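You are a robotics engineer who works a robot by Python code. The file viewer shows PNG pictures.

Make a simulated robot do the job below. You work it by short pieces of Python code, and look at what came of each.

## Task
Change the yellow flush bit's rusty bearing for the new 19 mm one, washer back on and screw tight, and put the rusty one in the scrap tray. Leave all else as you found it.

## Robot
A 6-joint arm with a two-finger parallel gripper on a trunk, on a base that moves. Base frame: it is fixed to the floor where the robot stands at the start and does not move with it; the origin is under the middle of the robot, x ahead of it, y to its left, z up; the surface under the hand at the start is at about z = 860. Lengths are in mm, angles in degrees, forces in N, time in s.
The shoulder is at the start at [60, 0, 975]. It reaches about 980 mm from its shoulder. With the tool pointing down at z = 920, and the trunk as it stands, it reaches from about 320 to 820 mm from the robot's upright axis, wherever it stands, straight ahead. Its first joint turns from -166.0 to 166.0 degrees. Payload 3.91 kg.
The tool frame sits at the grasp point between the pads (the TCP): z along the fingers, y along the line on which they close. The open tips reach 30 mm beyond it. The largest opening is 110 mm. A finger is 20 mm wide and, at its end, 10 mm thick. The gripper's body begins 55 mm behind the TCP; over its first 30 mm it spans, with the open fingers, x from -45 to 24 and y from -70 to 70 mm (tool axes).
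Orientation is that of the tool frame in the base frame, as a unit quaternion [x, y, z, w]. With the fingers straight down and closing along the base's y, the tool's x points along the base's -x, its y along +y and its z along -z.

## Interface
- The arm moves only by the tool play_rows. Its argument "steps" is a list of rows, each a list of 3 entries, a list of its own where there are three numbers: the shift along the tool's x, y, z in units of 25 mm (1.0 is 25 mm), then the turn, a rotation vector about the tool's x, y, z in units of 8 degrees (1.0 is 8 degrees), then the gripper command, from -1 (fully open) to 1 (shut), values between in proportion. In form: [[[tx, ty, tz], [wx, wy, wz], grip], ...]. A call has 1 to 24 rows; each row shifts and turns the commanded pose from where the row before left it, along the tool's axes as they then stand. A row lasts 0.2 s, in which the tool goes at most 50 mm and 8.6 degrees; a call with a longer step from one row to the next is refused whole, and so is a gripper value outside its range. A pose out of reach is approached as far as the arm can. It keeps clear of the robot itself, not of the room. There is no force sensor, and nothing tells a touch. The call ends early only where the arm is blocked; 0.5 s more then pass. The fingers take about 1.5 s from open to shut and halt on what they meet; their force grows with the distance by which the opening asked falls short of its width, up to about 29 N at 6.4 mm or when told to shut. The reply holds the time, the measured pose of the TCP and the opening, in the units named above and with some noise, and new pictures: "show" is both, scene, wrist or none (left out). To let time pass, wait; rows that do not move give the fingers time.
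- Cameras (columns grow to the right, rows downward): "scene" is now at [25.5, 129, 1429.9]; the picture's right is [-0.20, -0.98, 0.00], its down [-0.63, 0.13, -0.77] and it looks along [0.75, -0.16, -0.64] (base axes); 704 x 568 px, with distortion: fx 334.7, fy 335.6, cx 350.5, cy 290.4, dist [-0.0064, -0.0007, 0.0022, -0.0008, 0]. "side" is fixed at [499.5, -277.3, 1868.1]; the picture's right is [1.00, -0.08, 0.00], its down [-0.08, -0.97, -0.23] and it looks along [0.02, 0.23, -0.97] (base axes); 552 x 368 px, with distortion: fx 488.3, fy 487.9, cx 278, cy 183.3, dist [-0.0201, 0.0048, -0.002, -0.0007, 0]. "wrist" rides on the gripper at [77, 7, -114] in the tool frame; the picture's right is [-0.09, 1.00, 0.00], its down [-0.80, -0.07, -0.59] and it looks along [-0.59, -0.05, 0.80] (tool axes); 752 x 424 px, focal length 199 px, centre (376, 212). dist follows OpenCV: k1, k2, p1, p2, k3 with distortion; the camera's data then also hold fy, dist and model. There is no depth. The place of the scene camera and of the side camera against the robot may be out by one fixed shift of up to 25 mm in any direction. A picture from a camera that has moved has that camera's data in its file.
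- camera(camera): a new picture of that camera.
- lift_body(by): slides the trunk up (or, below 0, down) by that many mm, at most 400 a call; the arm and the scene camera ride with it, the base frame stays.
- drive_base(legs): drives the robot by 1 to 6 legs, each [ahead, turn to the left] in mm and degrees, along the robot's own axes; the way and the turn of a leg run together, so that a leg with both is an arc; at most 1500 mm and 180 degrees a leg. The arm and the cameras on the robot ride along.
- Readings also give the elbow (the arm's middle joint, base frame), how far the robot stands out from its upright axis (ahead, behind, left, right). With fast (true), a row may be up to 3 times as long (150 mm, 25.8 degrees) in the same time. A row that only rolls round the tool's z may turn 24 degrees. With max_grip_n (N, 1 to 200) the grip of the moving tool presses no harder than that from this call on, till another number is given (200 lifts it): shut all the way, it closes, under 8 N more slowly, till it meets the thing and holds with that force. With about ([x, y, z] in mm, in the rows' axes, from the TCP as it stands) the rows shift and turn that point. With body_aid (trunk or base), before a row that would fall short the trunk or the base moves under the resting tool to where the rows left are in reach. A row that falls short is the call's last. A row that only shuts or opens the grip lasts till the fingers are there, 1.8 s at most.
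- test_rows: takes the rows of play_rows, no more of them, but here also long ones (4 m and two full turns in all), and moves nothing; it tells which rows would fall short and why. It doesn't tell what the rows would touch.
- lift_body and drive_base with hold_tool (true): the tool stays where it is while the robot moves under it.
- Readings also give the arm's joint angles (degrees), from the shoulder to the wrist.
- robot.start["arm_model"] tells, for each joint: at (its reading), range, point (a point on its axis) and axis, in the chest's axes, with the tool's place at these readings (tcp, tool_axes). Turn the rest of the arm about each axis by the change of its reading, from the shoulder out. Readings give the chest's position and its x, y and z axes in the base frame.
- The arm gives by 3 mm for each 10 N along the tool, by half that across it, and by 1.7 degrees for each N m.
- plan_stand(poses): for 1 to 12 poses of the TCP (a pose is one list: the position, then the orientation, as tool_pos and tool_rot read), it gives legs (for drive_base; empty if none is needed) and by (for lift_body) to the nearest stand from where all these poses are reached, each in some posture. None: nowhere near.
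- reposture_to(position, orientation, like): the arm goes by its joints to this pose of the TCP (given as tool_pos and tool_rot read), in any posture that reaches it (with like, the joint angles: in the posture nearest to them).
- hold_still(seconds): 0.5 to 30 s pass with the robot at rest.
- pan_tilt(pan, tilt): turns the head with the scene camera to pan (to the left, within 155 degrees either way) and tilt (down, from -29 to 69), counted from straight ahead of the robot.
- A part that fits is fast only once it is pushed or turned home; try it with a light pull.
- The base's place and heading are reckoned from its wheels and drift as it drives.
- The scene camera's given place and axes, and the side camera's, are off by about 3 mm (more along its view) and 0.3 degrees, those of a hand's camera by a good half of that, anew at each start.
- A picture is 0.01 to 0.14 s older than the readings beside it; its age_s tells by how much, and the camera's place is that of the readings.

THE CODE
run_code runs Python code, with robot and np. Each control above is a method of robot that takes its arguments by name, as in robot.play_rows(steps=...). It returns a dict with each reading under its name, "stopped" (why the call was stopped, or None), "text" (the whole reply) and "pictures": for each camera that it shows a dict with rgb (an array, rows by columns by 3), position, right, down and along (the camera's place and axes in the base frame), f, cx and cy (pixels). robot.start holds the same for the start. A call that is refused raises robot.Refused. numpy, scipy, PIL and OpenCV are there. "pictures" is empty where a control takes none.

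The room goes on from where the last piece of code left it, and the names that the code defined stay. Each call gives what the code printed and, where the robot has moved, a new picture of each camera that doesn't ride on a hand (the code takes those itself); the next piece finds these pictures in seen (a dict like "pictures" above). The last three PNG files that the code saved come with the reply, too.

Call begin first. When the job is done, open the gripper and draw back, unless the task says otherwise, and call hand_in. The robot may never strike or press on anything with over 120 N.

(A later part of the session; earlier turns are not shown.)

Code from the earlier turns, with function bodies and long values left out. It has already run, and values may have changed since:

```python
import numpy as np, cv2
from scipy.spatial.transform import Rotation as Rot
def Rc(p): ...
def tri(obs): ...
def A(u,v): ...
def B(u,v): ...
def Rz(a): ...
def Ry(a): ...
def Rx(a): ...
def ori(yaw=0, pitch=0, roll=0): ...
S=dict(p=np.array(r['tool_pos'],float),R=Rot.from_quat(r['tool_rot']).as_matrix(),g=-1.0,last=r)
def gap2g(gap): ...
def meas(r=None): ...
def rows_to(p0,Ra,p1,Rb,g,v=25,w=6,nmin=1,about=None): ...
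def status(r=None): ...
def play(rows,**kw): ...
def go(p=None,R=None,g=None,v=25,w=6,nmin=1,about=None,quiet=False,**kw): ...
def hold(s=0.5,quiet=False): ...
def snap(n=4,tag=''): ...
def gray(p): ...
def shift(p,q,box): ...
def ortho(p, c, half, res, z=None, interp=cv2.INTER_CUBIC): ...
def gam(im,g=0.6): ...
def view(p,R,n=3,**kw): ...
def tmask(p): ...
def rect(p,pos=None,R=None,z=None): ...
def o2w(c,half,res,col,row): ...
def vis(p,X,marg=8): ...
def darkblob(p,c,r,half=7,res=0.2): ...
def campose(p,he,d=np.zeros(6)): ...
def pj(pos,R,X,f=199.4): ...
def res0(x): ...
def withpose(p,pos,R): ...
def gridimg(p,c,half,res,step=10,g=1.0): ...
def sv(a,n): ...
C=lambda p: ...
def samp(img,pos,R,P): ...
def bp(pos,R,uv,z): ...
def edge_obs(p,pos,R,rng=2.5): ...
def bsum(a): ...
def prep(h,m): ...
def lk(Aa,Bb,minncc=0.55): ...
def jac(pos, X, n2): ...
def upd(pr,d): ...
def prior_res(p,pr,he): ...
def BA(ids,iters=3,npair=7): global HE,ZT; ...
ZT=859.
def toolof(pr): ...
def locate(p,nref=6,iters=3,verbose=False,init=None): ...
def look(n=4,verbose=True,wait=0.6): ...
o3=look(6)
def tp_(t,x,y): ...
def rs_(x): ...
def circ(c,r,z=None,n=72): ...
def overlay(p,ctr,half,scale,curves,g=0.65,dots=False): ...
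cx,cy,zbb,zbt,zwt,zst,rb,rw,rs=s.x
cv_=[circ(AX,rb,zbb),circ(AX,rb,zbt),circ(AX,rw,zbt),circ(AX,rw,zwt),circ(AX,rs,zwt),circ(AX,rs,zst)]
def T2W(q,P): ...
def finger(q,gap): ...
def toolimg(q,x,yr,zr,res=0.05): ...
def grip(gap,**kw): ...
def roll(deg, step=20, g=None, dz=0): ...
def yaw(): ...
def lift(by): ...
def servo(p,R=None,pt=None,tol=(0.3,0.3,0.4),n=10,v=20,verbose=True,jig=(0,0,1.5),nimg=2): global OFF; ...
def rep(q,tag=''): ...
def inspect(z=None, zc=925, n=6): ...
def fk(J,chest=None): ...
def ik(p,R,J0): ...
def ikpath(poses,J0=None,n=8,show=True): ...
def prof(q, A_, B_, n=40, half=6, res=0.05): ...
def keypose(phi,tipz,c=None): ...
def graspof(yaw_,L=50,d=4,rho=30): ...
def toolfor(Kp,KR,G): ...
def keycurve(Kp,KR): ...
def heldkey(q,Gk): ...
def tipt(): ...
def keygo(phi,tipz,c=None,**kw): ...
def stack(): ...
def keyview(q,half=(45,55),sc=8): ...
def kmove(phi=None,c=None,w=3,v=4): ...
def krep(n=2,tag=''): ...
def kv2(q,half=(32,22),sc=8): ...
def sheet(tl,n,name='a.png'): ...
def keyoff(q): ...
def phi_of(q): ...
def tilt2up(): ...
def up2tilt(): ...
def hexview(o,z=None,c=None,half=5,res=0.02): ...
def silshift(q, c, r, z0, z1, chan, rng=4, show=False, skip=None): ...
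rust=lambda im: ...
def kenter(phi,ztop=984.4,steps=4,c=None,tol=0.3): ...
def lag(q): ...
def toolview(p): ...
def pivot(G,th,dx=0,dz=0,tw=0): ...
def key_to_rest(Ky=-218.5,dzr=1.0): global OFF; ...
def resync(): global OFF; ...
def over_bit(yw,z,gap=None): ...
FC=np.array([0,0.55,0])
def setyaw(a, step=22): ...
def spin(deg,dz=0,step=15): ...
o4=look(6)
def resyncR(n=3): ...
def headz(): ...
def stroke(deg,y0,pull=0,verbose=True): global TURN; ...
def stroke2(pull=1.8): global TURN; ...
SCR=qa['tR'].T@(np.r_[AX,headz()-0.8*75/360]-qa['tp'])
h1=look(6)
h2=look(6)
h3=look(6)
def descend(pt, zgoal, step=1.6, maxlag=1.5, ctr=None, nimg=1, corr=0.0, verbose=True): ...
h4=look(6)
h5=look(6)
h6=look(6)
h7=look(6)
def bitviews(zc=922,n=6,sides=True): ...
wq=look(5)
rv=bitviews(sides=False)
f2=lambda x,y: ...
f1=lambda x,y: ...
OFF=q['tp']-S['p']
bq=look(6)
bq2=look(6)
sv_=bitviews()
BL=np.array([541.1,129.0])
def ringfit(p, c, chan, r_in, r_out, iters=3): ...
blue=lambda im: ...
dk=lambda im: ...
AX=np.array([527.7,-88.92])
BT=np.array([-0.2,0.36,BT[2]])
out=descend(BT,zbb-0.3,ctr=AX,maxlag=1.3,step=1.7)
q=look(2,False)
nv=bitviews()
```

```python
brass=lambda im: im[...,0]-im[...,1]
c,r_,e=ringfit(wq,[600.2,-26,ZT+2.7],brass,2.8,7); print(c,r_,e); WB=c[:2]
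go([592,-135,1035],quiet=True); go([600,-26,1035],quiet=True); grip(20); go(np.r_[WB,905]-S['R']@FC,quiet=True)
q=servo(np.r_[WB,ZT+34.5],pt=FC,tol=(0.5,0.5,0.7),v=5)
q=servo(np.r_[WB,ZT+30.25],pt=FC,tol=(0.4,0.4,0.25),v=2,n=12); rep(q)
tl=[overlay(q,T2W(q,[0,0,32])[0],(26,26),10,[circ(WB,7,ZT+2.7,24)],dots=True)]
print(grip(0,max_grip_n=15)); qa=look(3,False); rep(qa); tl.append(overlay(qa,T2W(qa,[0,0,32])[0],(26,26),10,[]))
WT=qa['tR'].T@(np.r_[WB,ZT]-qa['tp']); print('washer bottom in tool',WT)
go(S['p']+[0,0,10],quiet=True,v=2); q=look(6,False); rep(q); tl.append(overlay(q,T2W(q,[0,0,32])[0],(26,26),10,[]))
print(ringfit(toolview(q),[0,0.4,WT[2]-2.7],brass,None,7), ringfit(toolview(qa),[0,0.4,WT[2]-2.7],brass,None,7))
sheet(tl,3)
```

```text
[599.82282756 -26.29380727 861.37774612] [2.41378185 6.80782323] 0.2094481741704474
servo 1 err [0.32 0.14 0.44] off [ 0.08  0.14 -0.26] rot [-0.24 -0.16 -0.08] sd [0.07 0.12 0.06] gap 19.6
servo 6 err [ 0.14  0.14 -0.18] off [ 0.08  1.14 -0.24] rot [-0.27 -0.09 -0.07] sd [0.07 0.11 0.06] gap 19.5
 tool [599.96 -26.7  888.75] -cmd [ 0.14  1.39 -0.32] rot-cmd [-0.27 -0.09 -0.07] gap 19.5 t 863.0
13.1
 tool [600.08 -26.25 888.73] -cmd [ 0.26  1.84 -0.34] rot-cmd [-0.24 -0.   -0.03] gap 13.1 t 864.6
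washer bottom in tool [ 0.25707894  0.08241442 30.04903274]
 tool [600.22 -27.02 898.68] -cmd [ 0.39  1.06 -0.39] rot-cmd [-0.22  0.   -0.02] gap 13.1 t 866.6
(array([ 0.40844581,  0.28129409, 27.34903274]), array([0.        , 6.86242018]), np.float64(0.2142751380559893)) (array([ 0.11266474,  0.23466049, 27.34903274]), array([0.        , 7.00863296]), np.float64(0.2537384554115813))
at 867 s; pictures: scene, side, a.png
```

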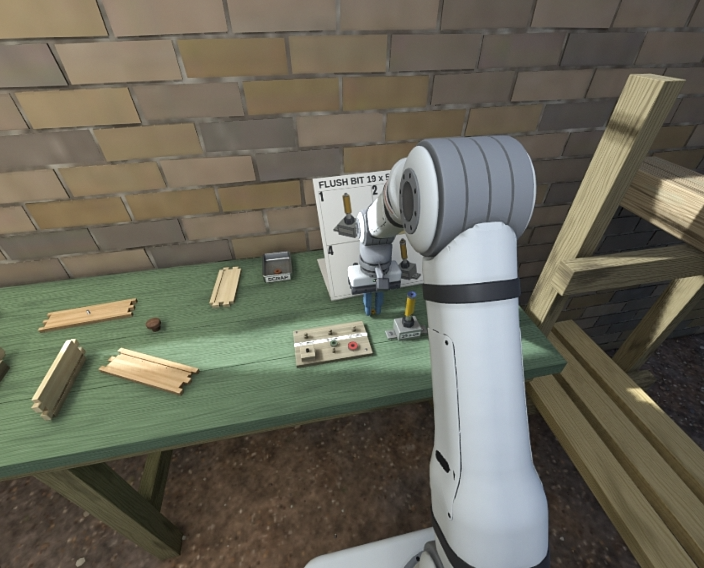

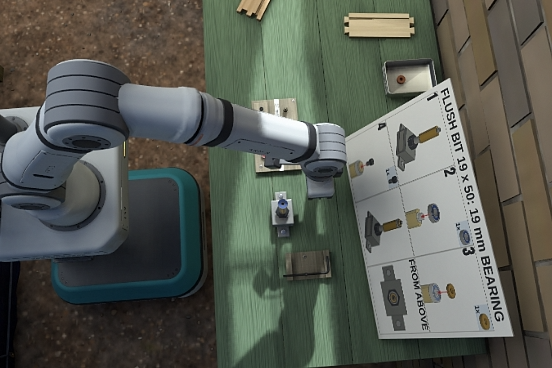

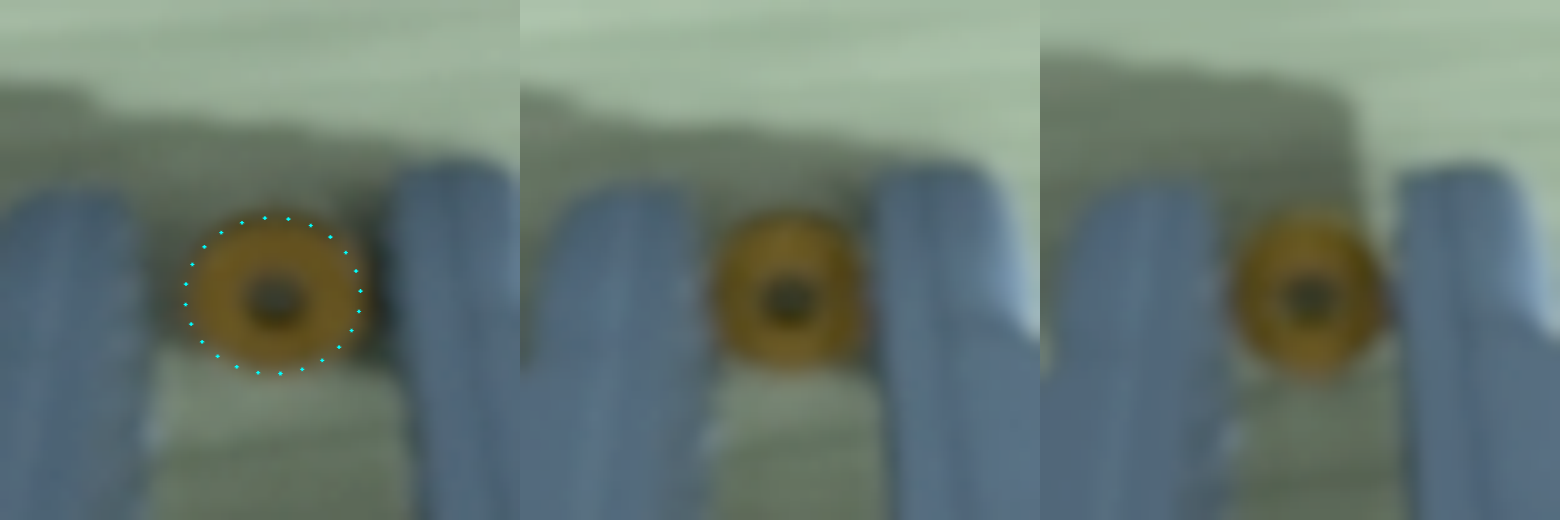

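```python
WT=np.array([0.0,0.36,30.05]); resync()
go([600,-26,1030],quiet=True,v=15); go(np.r_[AX,1030],quiet=True,v=15); go(np.r_[AX,1014],quiet=True,v=8)
q=servo(np.r_[AX,978.6],pt=WT,tol=(0.4,0.4,0.6),v=3,n=8)
q=servo(np.r_[AX,976.6],pt=WT,tol=(0.2,0.2,0.45),v=2,n=14,jig=(0,0,2.0)); print(T2W(q,WT))
a=overlay(q,T2W(q,[0,0,32])[0],(24,28),12,[])
grip(19); q=look(2,False); b=overlay(q,T2W(q,[0,0,32])[0],(24,28),12,[]); go(S['p']+[0,0,12],quiet=True,v=4); OFF[2]=0; resync()
wv2=bitviews(sides=False); o=wv2[0]
sheet([a,b],2); sv(gridimg(o,[*AX,zwt-0.1],11,0.03,2,0.6),'b.png'); print(ringfit(o,[*AX,zwt-0.1],lambda im:im[...,0]-im[...,2],2.8,7.0))
```

```text
servo 3 err [-0.37 -0.22 -0.14] off [-0.23 -0.77  0.35] rot [-0.24  0.   -0.04] sd [0.11 0.11 0.08] gap 13.1
servo 1 err [-0.09 -0.12  0.16] off [-0.4  -0.95  0.52] rot [-0.26 -0.06 -0.05] sd [0.11 0.11 0.07] gap 13.1
[[527.61490104 -89.03943635 976.75603415]]
(array([527.48130321, -88.77383015, 979.63664707]), array([2.64165305, 6.7951078 ]), np.float64(0.04549044939574366))
at 885 s; pictures: scene, side, a.png, b.png
```

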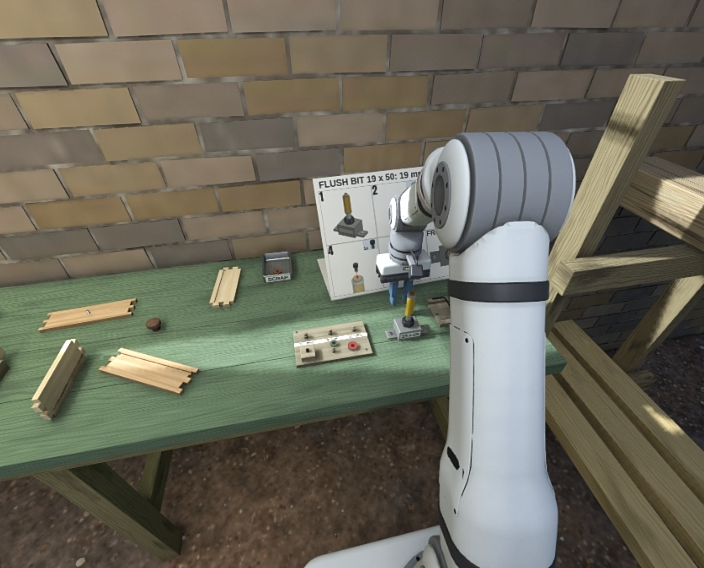

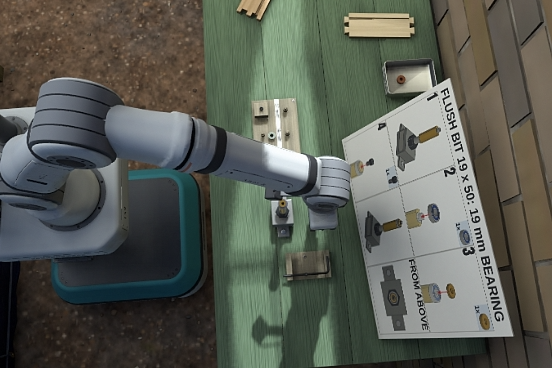

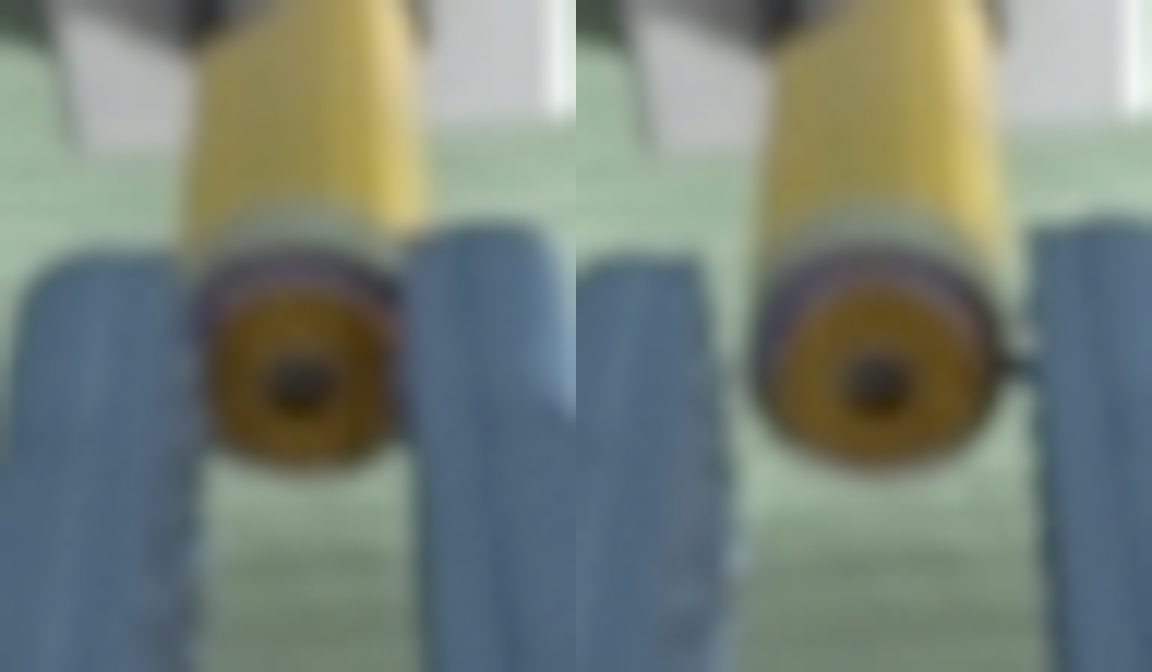

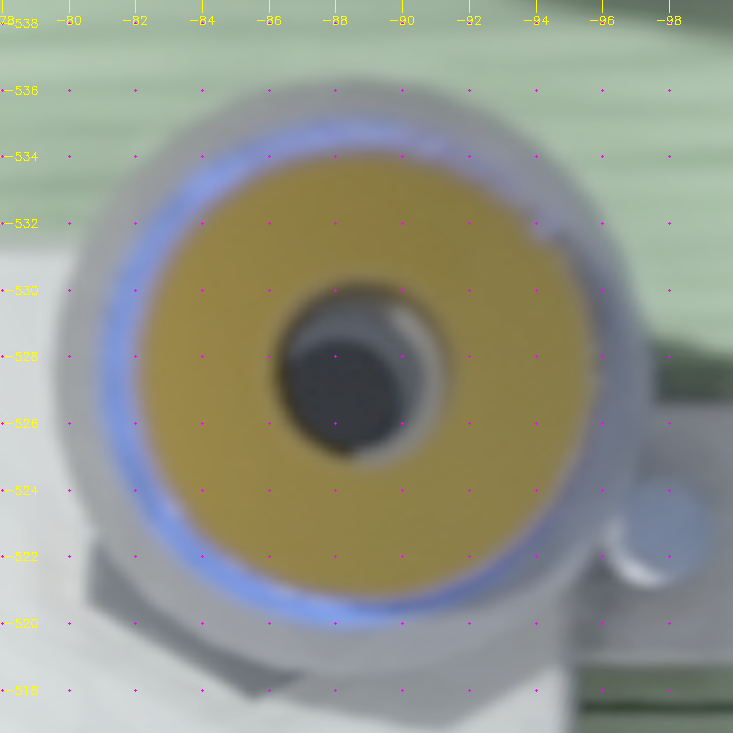

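```python
for z in (886,886.7,887.4,888.1): print(z,[ringfit(o,[500.4,141.3,z],lambda im:-im.mean(-1),None,4.0)[0][:2].round(2) for o in (h4,)],[ringfit(o,[500.4,141.3,z],lambda im:im.mean(-1),2.3,None)[0][:2].round(2) for o in (h5,h6,h7)])
go([597,-92,1035],quiet=True); go([570,135,1000],quiet=True); go([572,135,922],quiet=True); h8=look(6)
go([560,210,922],quiet=True); h9=look(6)
HC=np.array([500.3,141.5])
sheet([overlay(q,[*HC,885],(14,14),14,[circ(HC,4.0,882.1,24),circ(HC,4.0,886.7,24)],dots=True) for q in (h4,h5,h6,h7,h8,h9)],3)
```

```text
886 [array([501.02, 140.69])] [array([501.4 , 141.79]), array([501.49, 142.3 ]), array([502.42, 142.83])]
886.7 [array([500.96, 140.69])] [array([501.26, 141.54]), array([501.34, 141.76]), array([502.03, 142.3 ])]
887.4 [array([500.92, 140.72])] [array([499.44, 142.07]), array([501.17, 141.21]), array([501.72, 141.75])]
888.1 [array([500.86, 140.73])] [array([501.74, 140.36]), array([501.01, 140.65]), array([501.28, 141.19])]
tool [572.72 137.25 920.99] -cmd [ 0.72  2.25 -1.01] -meas [ 0.2  0.3 -3.3] rot-cmd [ 0.07 -0.08 -0.08] sd [0.08 0.09 0.07] n 884 28 gap 19.0
tool [560.56 211.72 921.64] -cmd [ 0.56  1.72 -0.36] -meas [-1.2 -0.4 -1.3] rot-cmd [ 0.05 -0.16 -0.09] sd [0.08 0.1  0.07] n 973 30 gap 19.0
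at 892 s; pictures: scene, side, a.png
```

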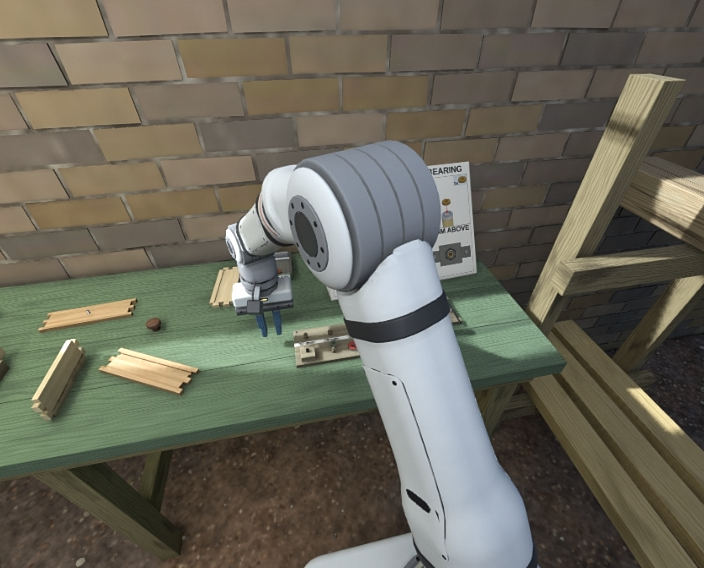

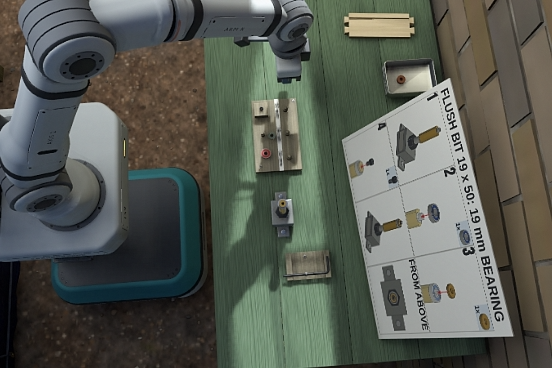

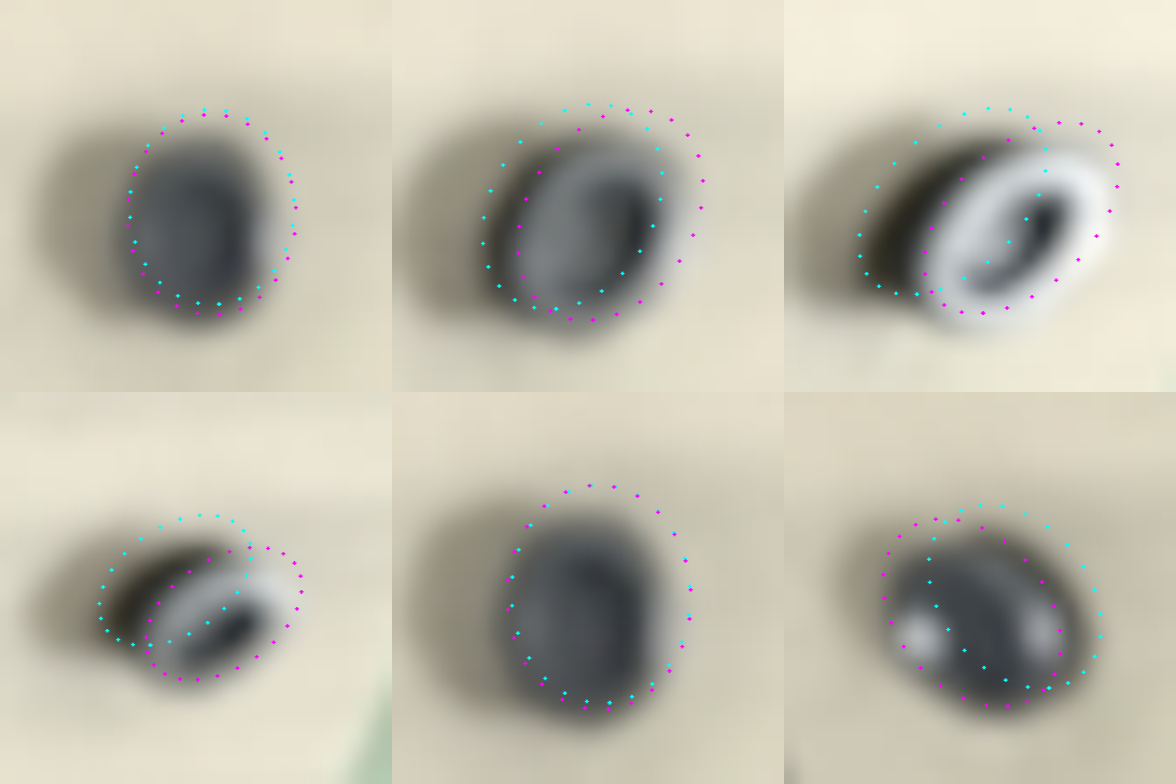

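```python
HC=np.array([500.9,141.2]); FC=np.array([0,0.4,0])
grip(15,max_grip_n=200); go([520,160,945],ori(30),quiet=True); R=ori(60); go(np.r_[HC,925]-R@FC,R,quiet=True); S['yaw']=60.
q=servo(np.r_[HC,919.5],pt=FC,tol=(0.5,0.5,0.8),v=5); resync()
q=servo(np.r_[HC,912.6],pt=FC,tol=(0.35,0.35,0.3),v=2,n=10); rep(q)
tl=[overlay(q,T2W(q,[0,0,32])[0],(16,22),14,[circ(HC,4,887,24)],dots=True)]
print(grip(0)); qa=look(3,False); rep(qa); tl.append(overlay(qa,T2W(qa,[0,0,32])[0],(16,22),14,[]))
SC2=qa['tR'].T@(np.r_[HC,886.8]-qa['tp']); print('head top in tool',SC2)
go(S['p']+[0,0,5],quiet=True,v=1.5); go(S['p']+[0,0,13],quiet=True,v=4); q=look(3,False); rep(q)
go([540,90,935],ori(0),quiet=True,v=15); S['yaw']=0.; go([560.5,74,924.5],quiet=True); h10=look(8)
for p,c in ((h2,SCR),(h10,SC2)): tl.append(overlay(toolview(p),[0,0,32],(16,22),14,[circ(c,4.0,c[2],24),circ(c,2.0,c[2]+12.6,24)],g=0.5,dots=True))
sheet(tl,4)
```

```text
servo 1 err [-0.05 -0.12  0.05] off [ 0.54 -0.24  0.25] rot [ 0.14 -0.18 -0.21] sd [0.09 0.22 0.07] gap 15.2
servo 6 err [-0.17 -0.04  0.04] off [ 0.32 -0.04  0.4 ] rot [ 0.08 -0.09 -0.21] sd [0.08 0.12 0.07] gap 15.0
 tool [501.08 140.96 912.64] -cmd [0.29 0.09 0.5 ] rot-cmd [ 0.08 -0.09 -0.21] gap 15.0 t 907.2
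7.1
 tool [501.17 141.   912.66] -cmd [0.38 0.14 0.53] rot-cmd [ 0.08 -0.09 -0.21] gap 7.1 t 908.6
head top in tool [ 0.01349519  0.34927639 25.85726398]
 tool [500.71 141.33 929.71] -cmd [-0.07  0.46 -0.42] rot-cmd [ 0.11 -0.15 -0.22] gap 7.1 t 911.4
tool [560.49  74.95 924.65] -cmd [-0.01  0.95  0.15] -meas [-1.3  1.3 -0.7] rot-cmd [ 0.21 -0.08  0.06] sd [0.08 0.09 0.06] n 1051 26 gap 6.6
at 915 s; pictures: scene, side, a.png
```

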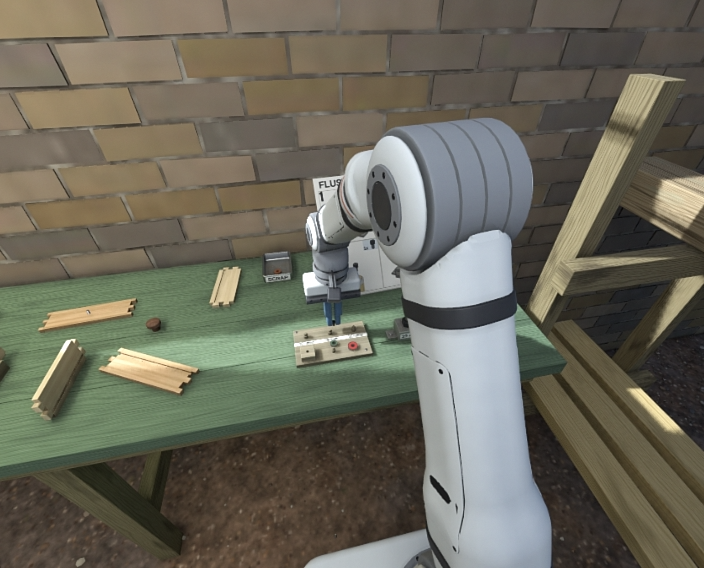

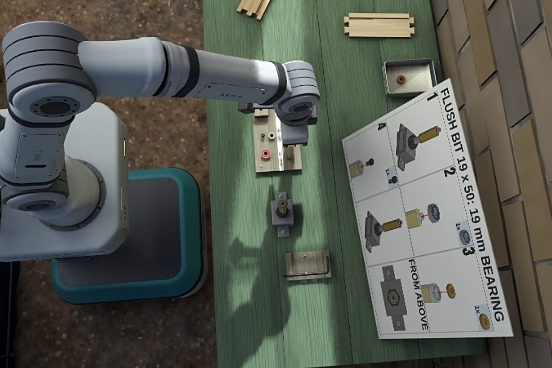

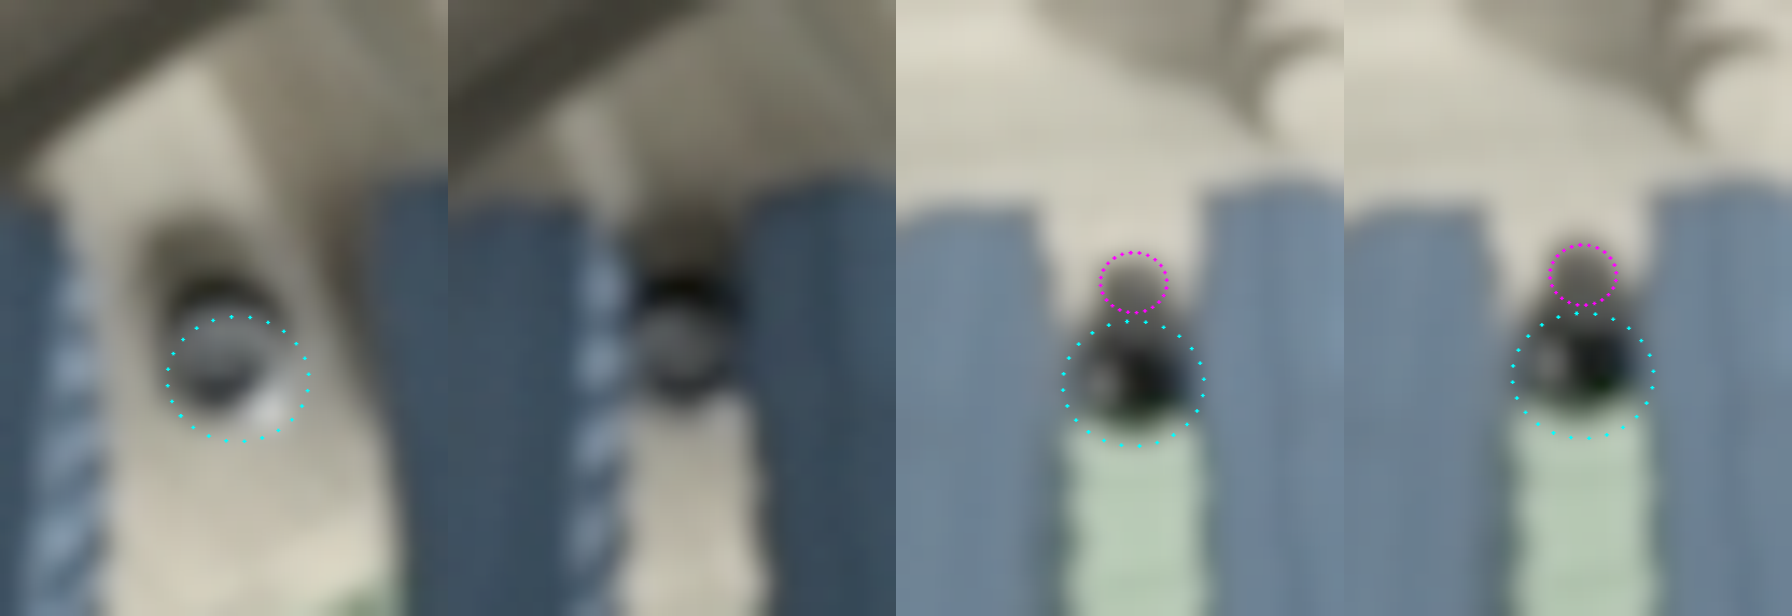

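```python
def axprof(p):
    im,ys,zs=toolimg(p,0,(-1.2,2.0),(10,55),0.05); return zs,im.astype(float).mean((1,2))
res_=[]
for p in (h1,h2,h3,h10):
    zs,g=axprof(p); g=cv2.GaussianBlur(g[None],(0,0),6)[0]; d=np.gradient(g)
    i0=d[:400].argmin(); i1=500+d[500:].argmax(); print(zs[i0].round(2),zs[i1].round(2))
    im,ys,zs=toolimg(p,0,(-5,6),(38,42),0.05); pr=cv2.GaussianBlur(im.astype(np.float32).mean((0,2))[None],(0,0),4)[0]; w_=np.clip(pr[[50,170]].mean()-pr[50:170],0,None); print('  tip y',(ys[50:170]*w_).sum()/w_.sum())
```

```text
18.73 40.68
  tip y -0.024658630784327975
18.73 40.68
  tip y -0.026626594758854826
18.73 40.68
  tip y 0.07785686939955823
21.63 42.63
  tip y 0.20666013771899674
at 915 s; pictures: none, as the robot has not moved
```

```python
im=np.full((500,1350,3),255,np.uint8)
for p,col in ((h1,(0,0,255)),(h2,(0,150,255)),(h3,(0,160,0)),(h10,(255,0,0))):
    zs,g=axprof(p); cv2.polylines(im,[np.c_[(zs-10)*30,490-g*2.5].astype(np.int32)],False,col,1,cv2.LINE_AA)
for z in range(10,55,2): cv2.line(im,((z-10)*30,480),((z-10)*30,500),(0,0,0)); cv2.putText(im,str(z),((z-10)*30,475),0,0.45,(0,0,0))
sv(im,'a.png')
```

```text
at 915 s; pictures: a.png
```

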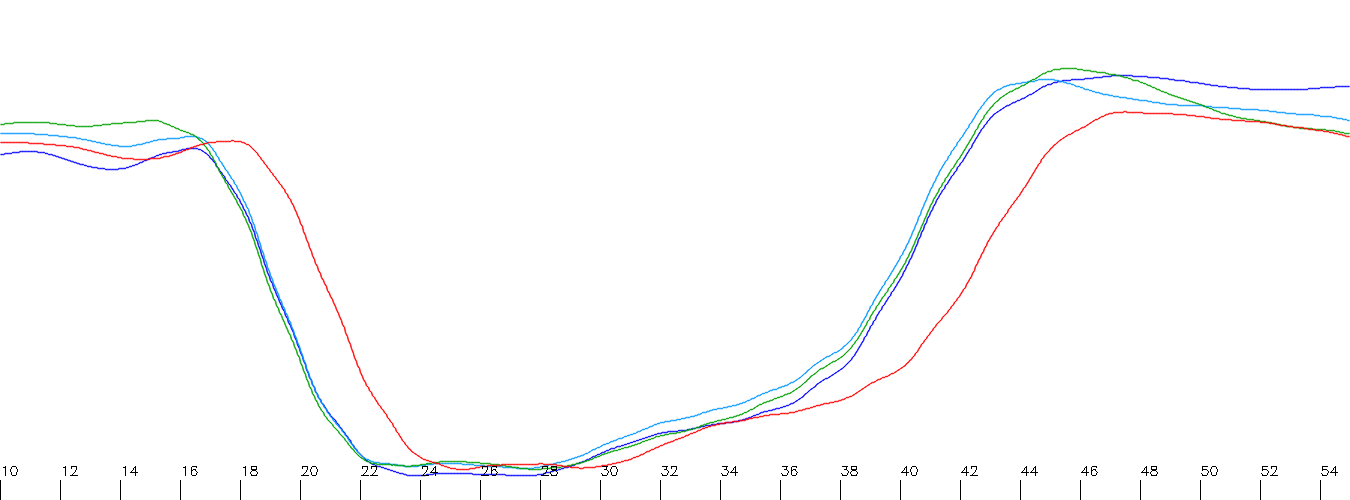

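```python
STIP=np.array([0.7,0.4,38.4]); resync()
TP=np.array([492.,134,882.1])
go(TP+[0,0,12]-S['R']@STIP,quiet=True); q=look(1,False); OFF=q['tp']-S['p']
go(TP+[0,0,3]-S['R']@STIP-OFF,quiet=True,v=4); q=look(1,False); OFF=(OFF+q['tp']-S['p'])/2
out=descend(STIP,880.0,step=1.3,maxlag=1.0,ctr=TP,nimg=2)
go(S['p']+[0,0,20],quiet=True,v=6); go([560.5,74,924.5],quiet=True); h11=look(6)
zs,g=axprof(h11); zs,g0=axprof(h10)
mid=lambda g:(zs[:350][np.abs(g[:350]-70).argmin()],zs[450:][np.abs(g[450:]-100).argmin()]); print(mid(g0),mid(g))
```

```text
pt [ -1.99   0.75 884.  ] lag [-1.41  0.58  0.14] gap 6.8 rot [ 0.21 -0.09  0.06]
  pt [ -1.89   0.77 883.22] lag [-1.31  0.6   0.66] gap 7.0 rot [ 0.22 -0.09  0.06]
  pt [ -1.88   0.78 883.22] lag [-1.3   0.61  1.96] gap 7.0 rot [ 0.22 -0.14  0.06]
tool [559.91  73.43 924.18] -cmd [-0.59 -0.57 -0.32] -meas [-0.5  0.8 -1.4] rot-cmd [ 0.24 -0.11  0.07] sd [0.08 0.09 0.06] n 1087 27 gap 7.0
(np.float64(21.32500000000016), np.float64(42.97500000000047)) (np.float64(21.175000000000157), np.float64(43.22500000000047))
at 924 s; pictures: scene, side
```

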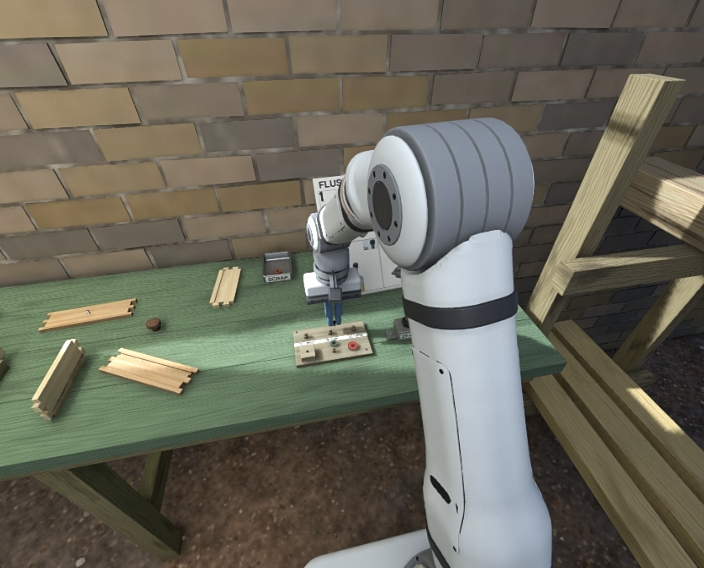

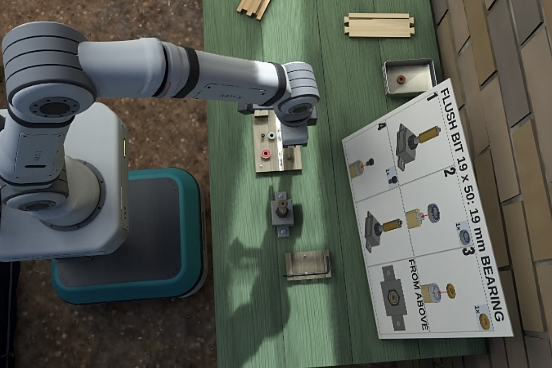

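```python
STIP=np.array([1.0,0.4,38.9])
go([550,40,1035],quiet=True); go(np.r_[AX,1035],ori(60),quiet=True); go(np.r_[AX,1030],ori(150),quiet=True,w=8); S['yaw']=150.
q=look(2); OFF=q['tp']-S['p']
q=servo(np.r_[AX,980.9],pt=STIP,tol=(0.25,0.25,0.7),v=3,n=14)
out=descend(STIP,973.5,step=1.5,maxlag=1.1,ctr=AX,nimg=2,corr=0.6)
sheet([overlay(o,T2W(o,[0,0,34])[0],(18,22),10,[circ(AX,2.1,976.6,16)],dots=True) for o in [q]+out],4)
```

```text
tool [ 527.09  -88.01 1029.75] -cmd [-0.61  0.91 -0.25] -meas [-1.   0.3 -1.7] rot-cmd [-0.15 -0.23 -0.01] sd [0.13 0.12 0.08] n 1108 32 gap 7.0
servo 2 err [ 0.2 -0.2  0.3] off [-0.83  0.85 -0.45] rot [-0.09 -0.11 -0.03] sd [0.12 0.12 0.08] gap 6.9
  pt [  0.24  -0.17 979.96] lag [ 0.16 -0.17  0.52] gap 6.9 rot [-0.12 -0.15 -0.03]
  pt [  0.49  -0.3  977.42] lag [ 0.55 -0.41 -0.52] gap 6.9 rot [-0.08 -0.15 -0.03]
  pt [  0.53  -0.16 976.68] lag [ 0.89 -0.45  0.24] gap 6.9 rot [-0.12 -0.16 -0.03]
  pt [  0.05  -0.02 976.62] lag [ 0.73 -0.4   1.67] gap 6.9 rot [-0.2  -0.4  -0.03]
at 939 s; pictures: scene, side, a.png
```

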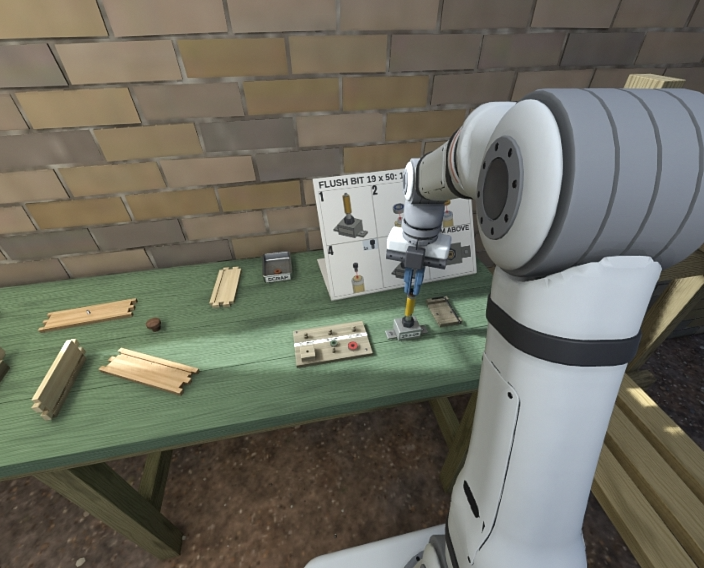

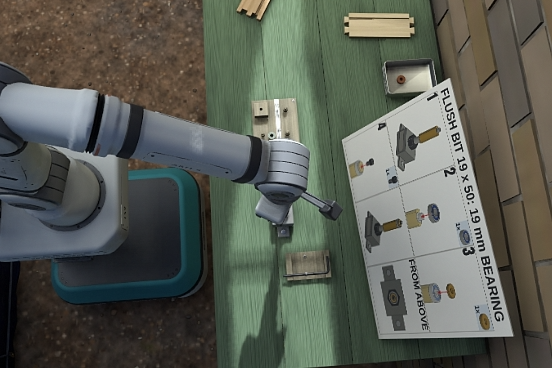

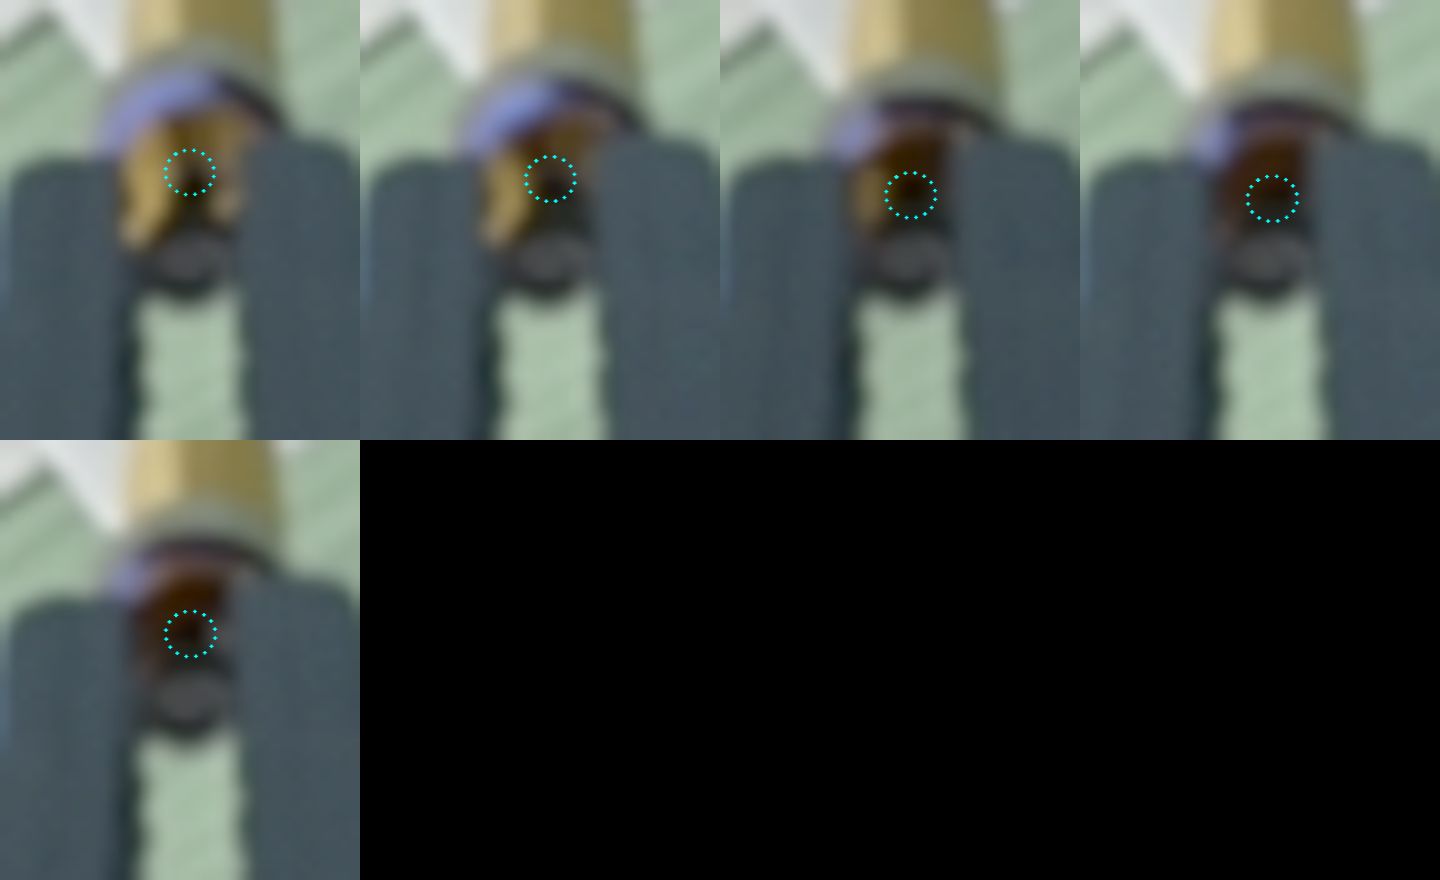

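```python
def peck(pt,ctr,ztouch,targets,depth=1.4,up=1.0,drop=0.9):
    global OFF
    for d in targets:
        tg=np.r_[ctr[:2],0]+S['R']@np.array([d[0],d[1],0])
        go(np.r_[S['p'][:2],(np.array([0,0,ztouch+up])-S['R']@pt-OFF)[2]],quiet=True)
        q=servo(np.r_[tg[:2],ztouch+up],pt=pt,tol=(0.22,0.22,0.7),n=6,verbose=False,jig=(0,0,1.3),nimg=1)
        t0=T2W(q,pt)[0]
        go(S['p']+[0,0,ztouch-depth-t0[2]],quiet=True,v=1.5); q=look(2,False,0.5); t=T2W(q,pt)[0]
        print(d,'->',(S['R'].T@np.r_[t[:2]-ctr[:2],0])[:2].round(2),'z',t[2].round(2),'gap',q['gap'])
        if t[2]<ztouch-drop: return True,q
    return False,q
ok,q=peck(STIP,AX,976.62,[(0.4,0),(-0.4,0),(0.8,0),(0,0.4),(0,-0.4),(-0.8,0)],depth=1.8)
print(ok)
```

```text
(0.4, 0) -> [0.35 0.84] z 974.63 gap 7.0
True
at 946 s; pictures: scene, side
```

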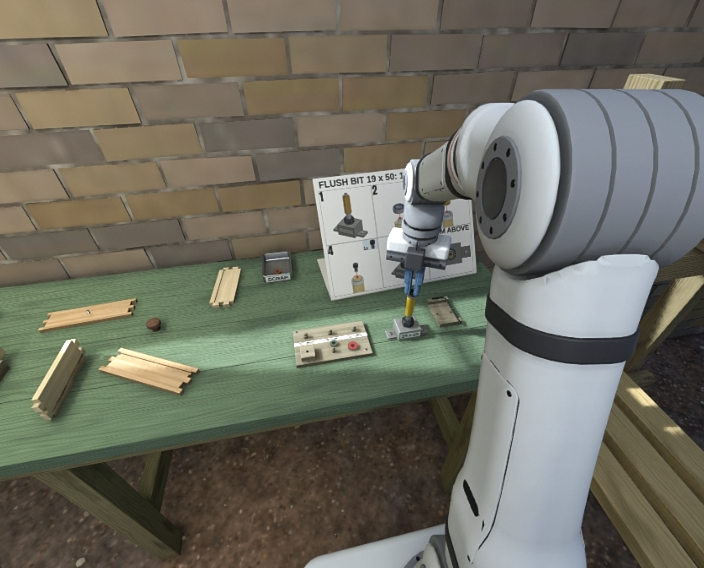

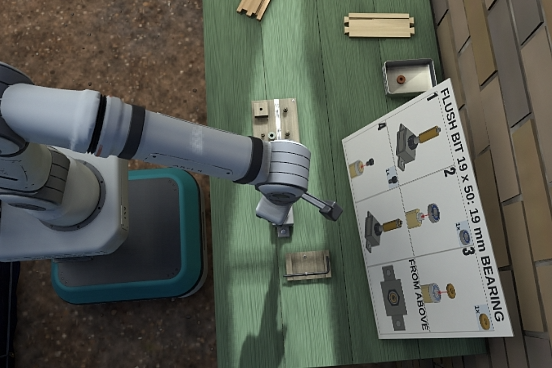

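```python
q0=q; t=T2W(q,STIP)[0]; print(t,S['p']+S['R']@STIP+OFF)
e=np.r_[AX-t[:2],0]
go(S['p']+0.6*e+[0,0,-1.3],quiet=True,v=1.5); q1=look(3,False); print(T2W(q1,STIP)[0]-np.r_[AX,0],S['p']+S['R']@STIP+OFF-np.r_[AX,0],q1['gap'])
go(S['p']+[0,0,-1.2],quiet=True,v=1.5); q2=look(3,False); print(T2W(q2,STIP)[0]-np.r_[AX,0],S['p']+S['R']@STIP+OFF-np.r_[AX,0],q2['gap'])
for o in (out[0],out[-1],q0,q1,q2):
    zs,g=axprof(o); print(zs[:350][np.abs(g[:350]-70).argmin()])
sheet([overlay(toolview(o),[0,0,32],(16,22),14,[],g=0.5) for o in (out[-1],q0,q2)],3)
```

```text
[527.58079469 -89.82602355 974.63042877] [528.07937995 -88.87559044 974.31820121]
[ -0.10988358  -0.87605514 974.6477164 ] [  0.45090314   0.58802368 973.01820121] 7.0
[ -0.03549573  -0.99471526 974.55870997] [  0.45090314   0.58802368 971.81820121] 7.0
21.775000000000166
21.675000000000164
21.725000000000165
21.725000000000165
21.675000000000164
at 948 s; pictures: scene, side, a.png
```

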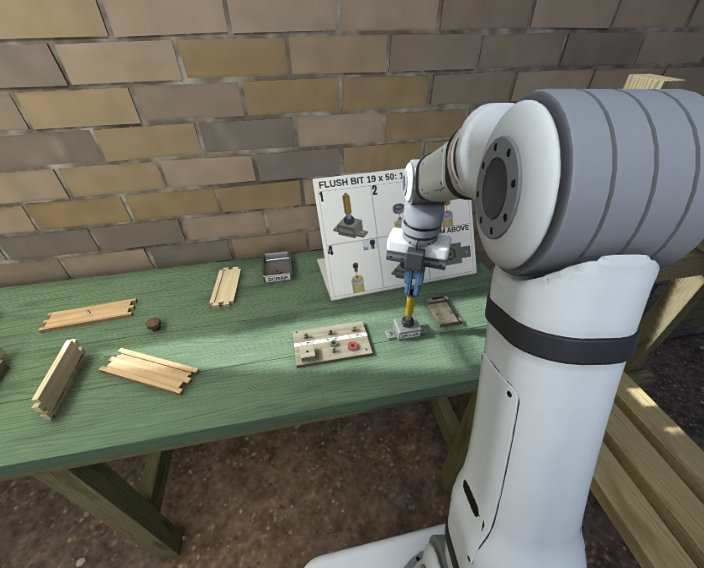

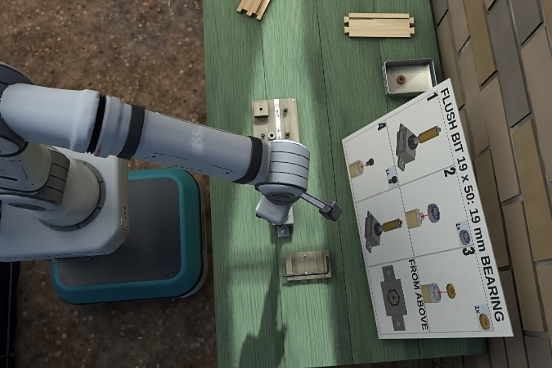

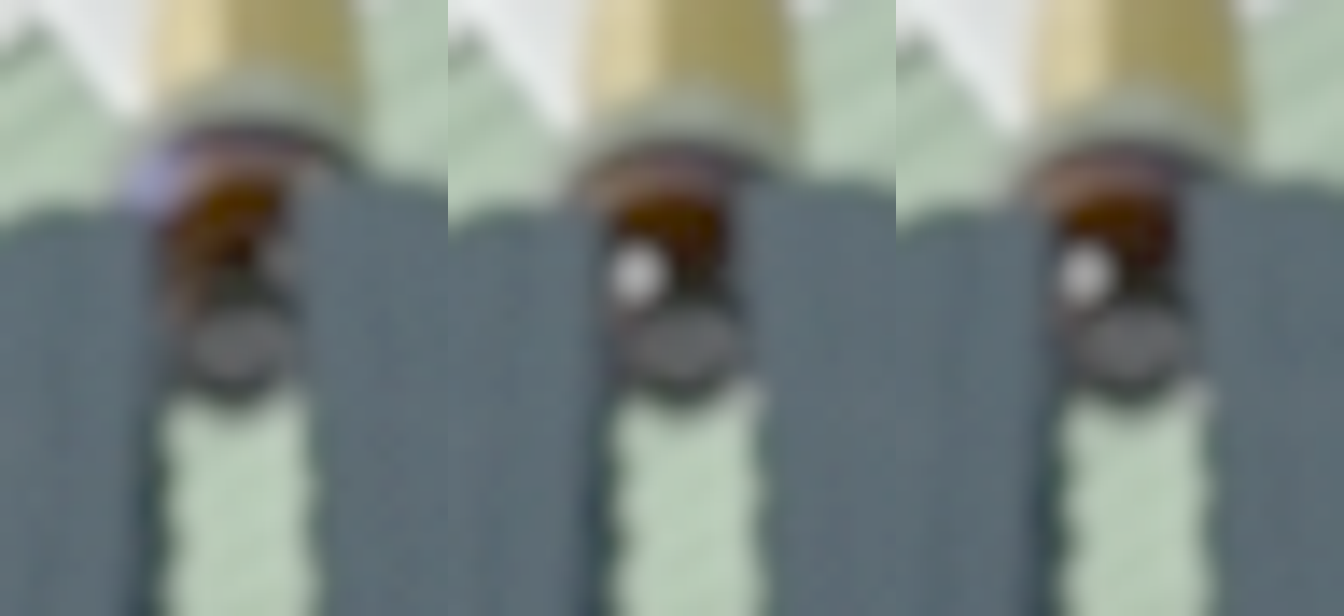

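```python
t=T2W(q2,STIP)[0]; cmd=S['p']+S['R']@STIP+OFF
go(S['p']+np.r_[(t-cmd)[:2]*0.8,1.2],quiet=True); q=look(2,False); print(T2W(q,STIP)[0]-np.r_[AX,0],S['p']+S['R']@STIP+OFF-np.r_[AX,0])
def spin_about(deg,ab,dz=0,w=7.5):
    ab=np.array(ab,float); n=int(np.ceil(abs(deg)/90))
    for k in range(n):
        R=Rz(deg/n)@S['R']; p=S['p']+S['R']@ab-R@ab+[0,0,dz/n]; go(p,R,about=ab,w=w,quiet=True)
    S['yaw']+=deg
for k in range(5):
    spin_about(-63,[0.8,0,0],-0.12); q=look(2,False); t=T2W(q,STIP)[0]
    print(round(S['yaw']),(t-np.r_[AX,0]).round(2),'lag',(t-(S['p']+S['R']@STIP+OFF)).round(2),q['gap'],np.degrees(Rot.from_matrix(q['tR']@q['cR'].T).as_rotvec()).round(2))
z0=t[2]; cz=(S['p']+S['R']@STIP+OFF)[2]
go(S['p']+[0,0,z0-cz+2.0],quiet=True,v=2); q=look(2,False); print('pull',T2W(q,STIP)[0][2]-z0,q['gap'])
go(S['p']+[0,0,-2.0],quiet=True)
```

```text
[ -0.04506584  -0.95239633 974.53774555] [  0.06178405  -0.67816747 973.01820121]
87 [ -0.11  -0.78 973.91] lag [ 0.21 -0.37  1.01] 7.0 [-0.09 -0.11 -0.05]
24 [ -0.22  -0.35 974.06] lag [ 0.04 -0.4   1.29] 7.0 [-0.13 -0.05 -0.23]
-39 [  0.05   0.08 974.07] lag [-0.14 -0.12  1.41] 6.6 [-0.14  0.13  0.21]
-102 [  0.19  -0.04 973.5 ] lag [-0.33  0.08  0.96] 6.6 [0.15 0.07 0.06]
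-165 [  0.24  -0.6  973.67] lag [-0.15 -0.04  1.25] 6.6 [ 0.24 -0.32 -0.07]
pull 0.05042487156651987 6.8
at 964 s; pictures: scene, side
```

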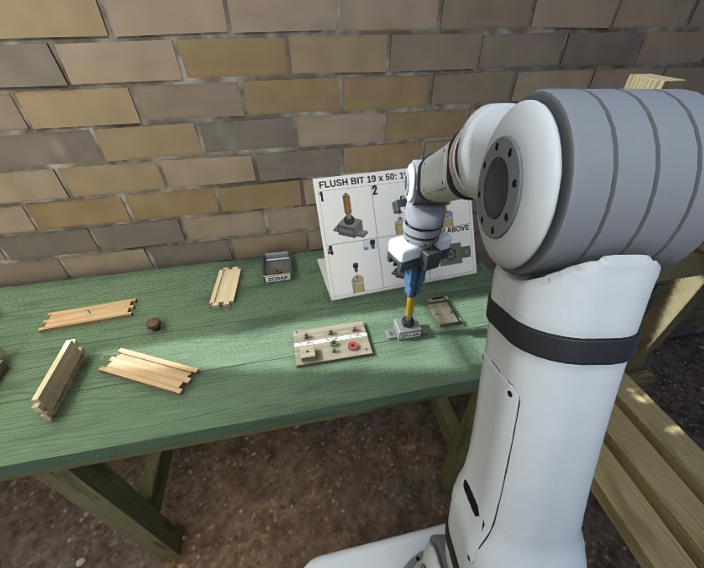

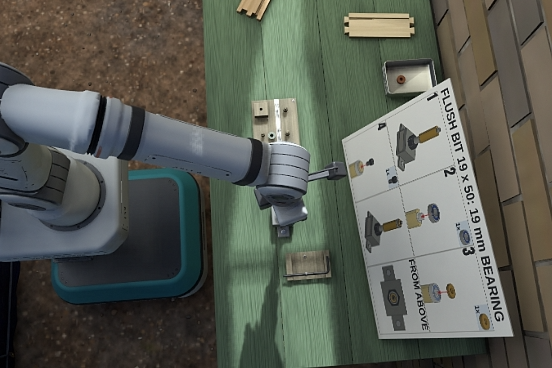

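```python
grip(15); resync()
IN=315.
def top_now(): return 987.3-0.7*(IN-315)/360
def instroke(deg=300,y0=135,parts=2):
    global IN
    setyaw(y0); zt=max(top_now()+26.0,1010.4+0.7*deg/360)
    q=servo([527.75,-89.5,zt],tol=(0.5,0.5,0.35),n=5,verbose=False); resync()
    g=grip(0); qa=look(1,False); log=[]
    for k in range(parts):
        spin(-deg/parts,-0.7*deg/parts/360); qb=look(1,False); IN+=deg/parts
        log.append((round(float(qb['tp'][2]-qa['tp'][2]),2),qb['gap'],round(float(np.degrees(Rot.from_matrix(qb['tR']@qb['cR'].T).as_rotvec())[2]),2)))
    print(IN,'gap',g,'z',qa['tp'][2].round(2),log); grip(15)
for k in range(3): instroke()
go(S['p']+[0,0,22],quiet=True); setyaw(0)
def sideview():
    go([S['p'][0],S['p'][1],1035],quiet=True); go([592,-135,1035],ori(0),quiet=True); go([592,-135,925],quiet=True); return look(6,False)
def headheight(o):
    # height of the screw's top against the first picture, by its bright rim
    ref=cv2.cvtColor(ortho(o3,[*AX,zst],6,0.05),cv2.COLOR_RGB2GRAY).astype(np.float32); yy,xx=np.mgrid[:240,:240]; m=np.hypot(xx-119.5,yy-119.5)<3.7/0.05
    zs=np.arange(-1.5,5,0.05); sc=[]
    for dz in zs:
        a=cv2.cvtColor(ortho(o,[*AX,zst+dz],6,0.05),cv2.COLOR_RGB2GRAY).astype(np.float32); sc.append(np.corrcoef(a[m],ref[m])[0,1])
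    return zs[np.argmax(sc)].round(2),np.max(sc).round(3)
o5=sideview(); print('earlier 337deg',headheight(o4),'now',headheight(o5))
sv(np.hstack([overlay(o,[cx,cy,980],(62,55),6,cv_[3:],dots=True) for o in (o3,o5)]),'a.png')
```

```text
615.0 gap 7.0 z 1013.03 [(-0.2, 7.0, -0.07), (-0.56, 7.0, -0.1)]
915.0 gap 7.0 z 1012.97 [(-0.1, 7.0, -0.03), (0.09, 6.3, -0.03)]
1215.0 gap 6.9 z 1011.99 [(-0.19, 6.9, -0.11), (-0.61, 6.9, 0.1)]
earlier 337deg (np.float64(0.8), np.float64(0.997)) now (np.float64(1.2), np.float64(0.993))
at 1014 s; pictures: scene, side, a.png
```

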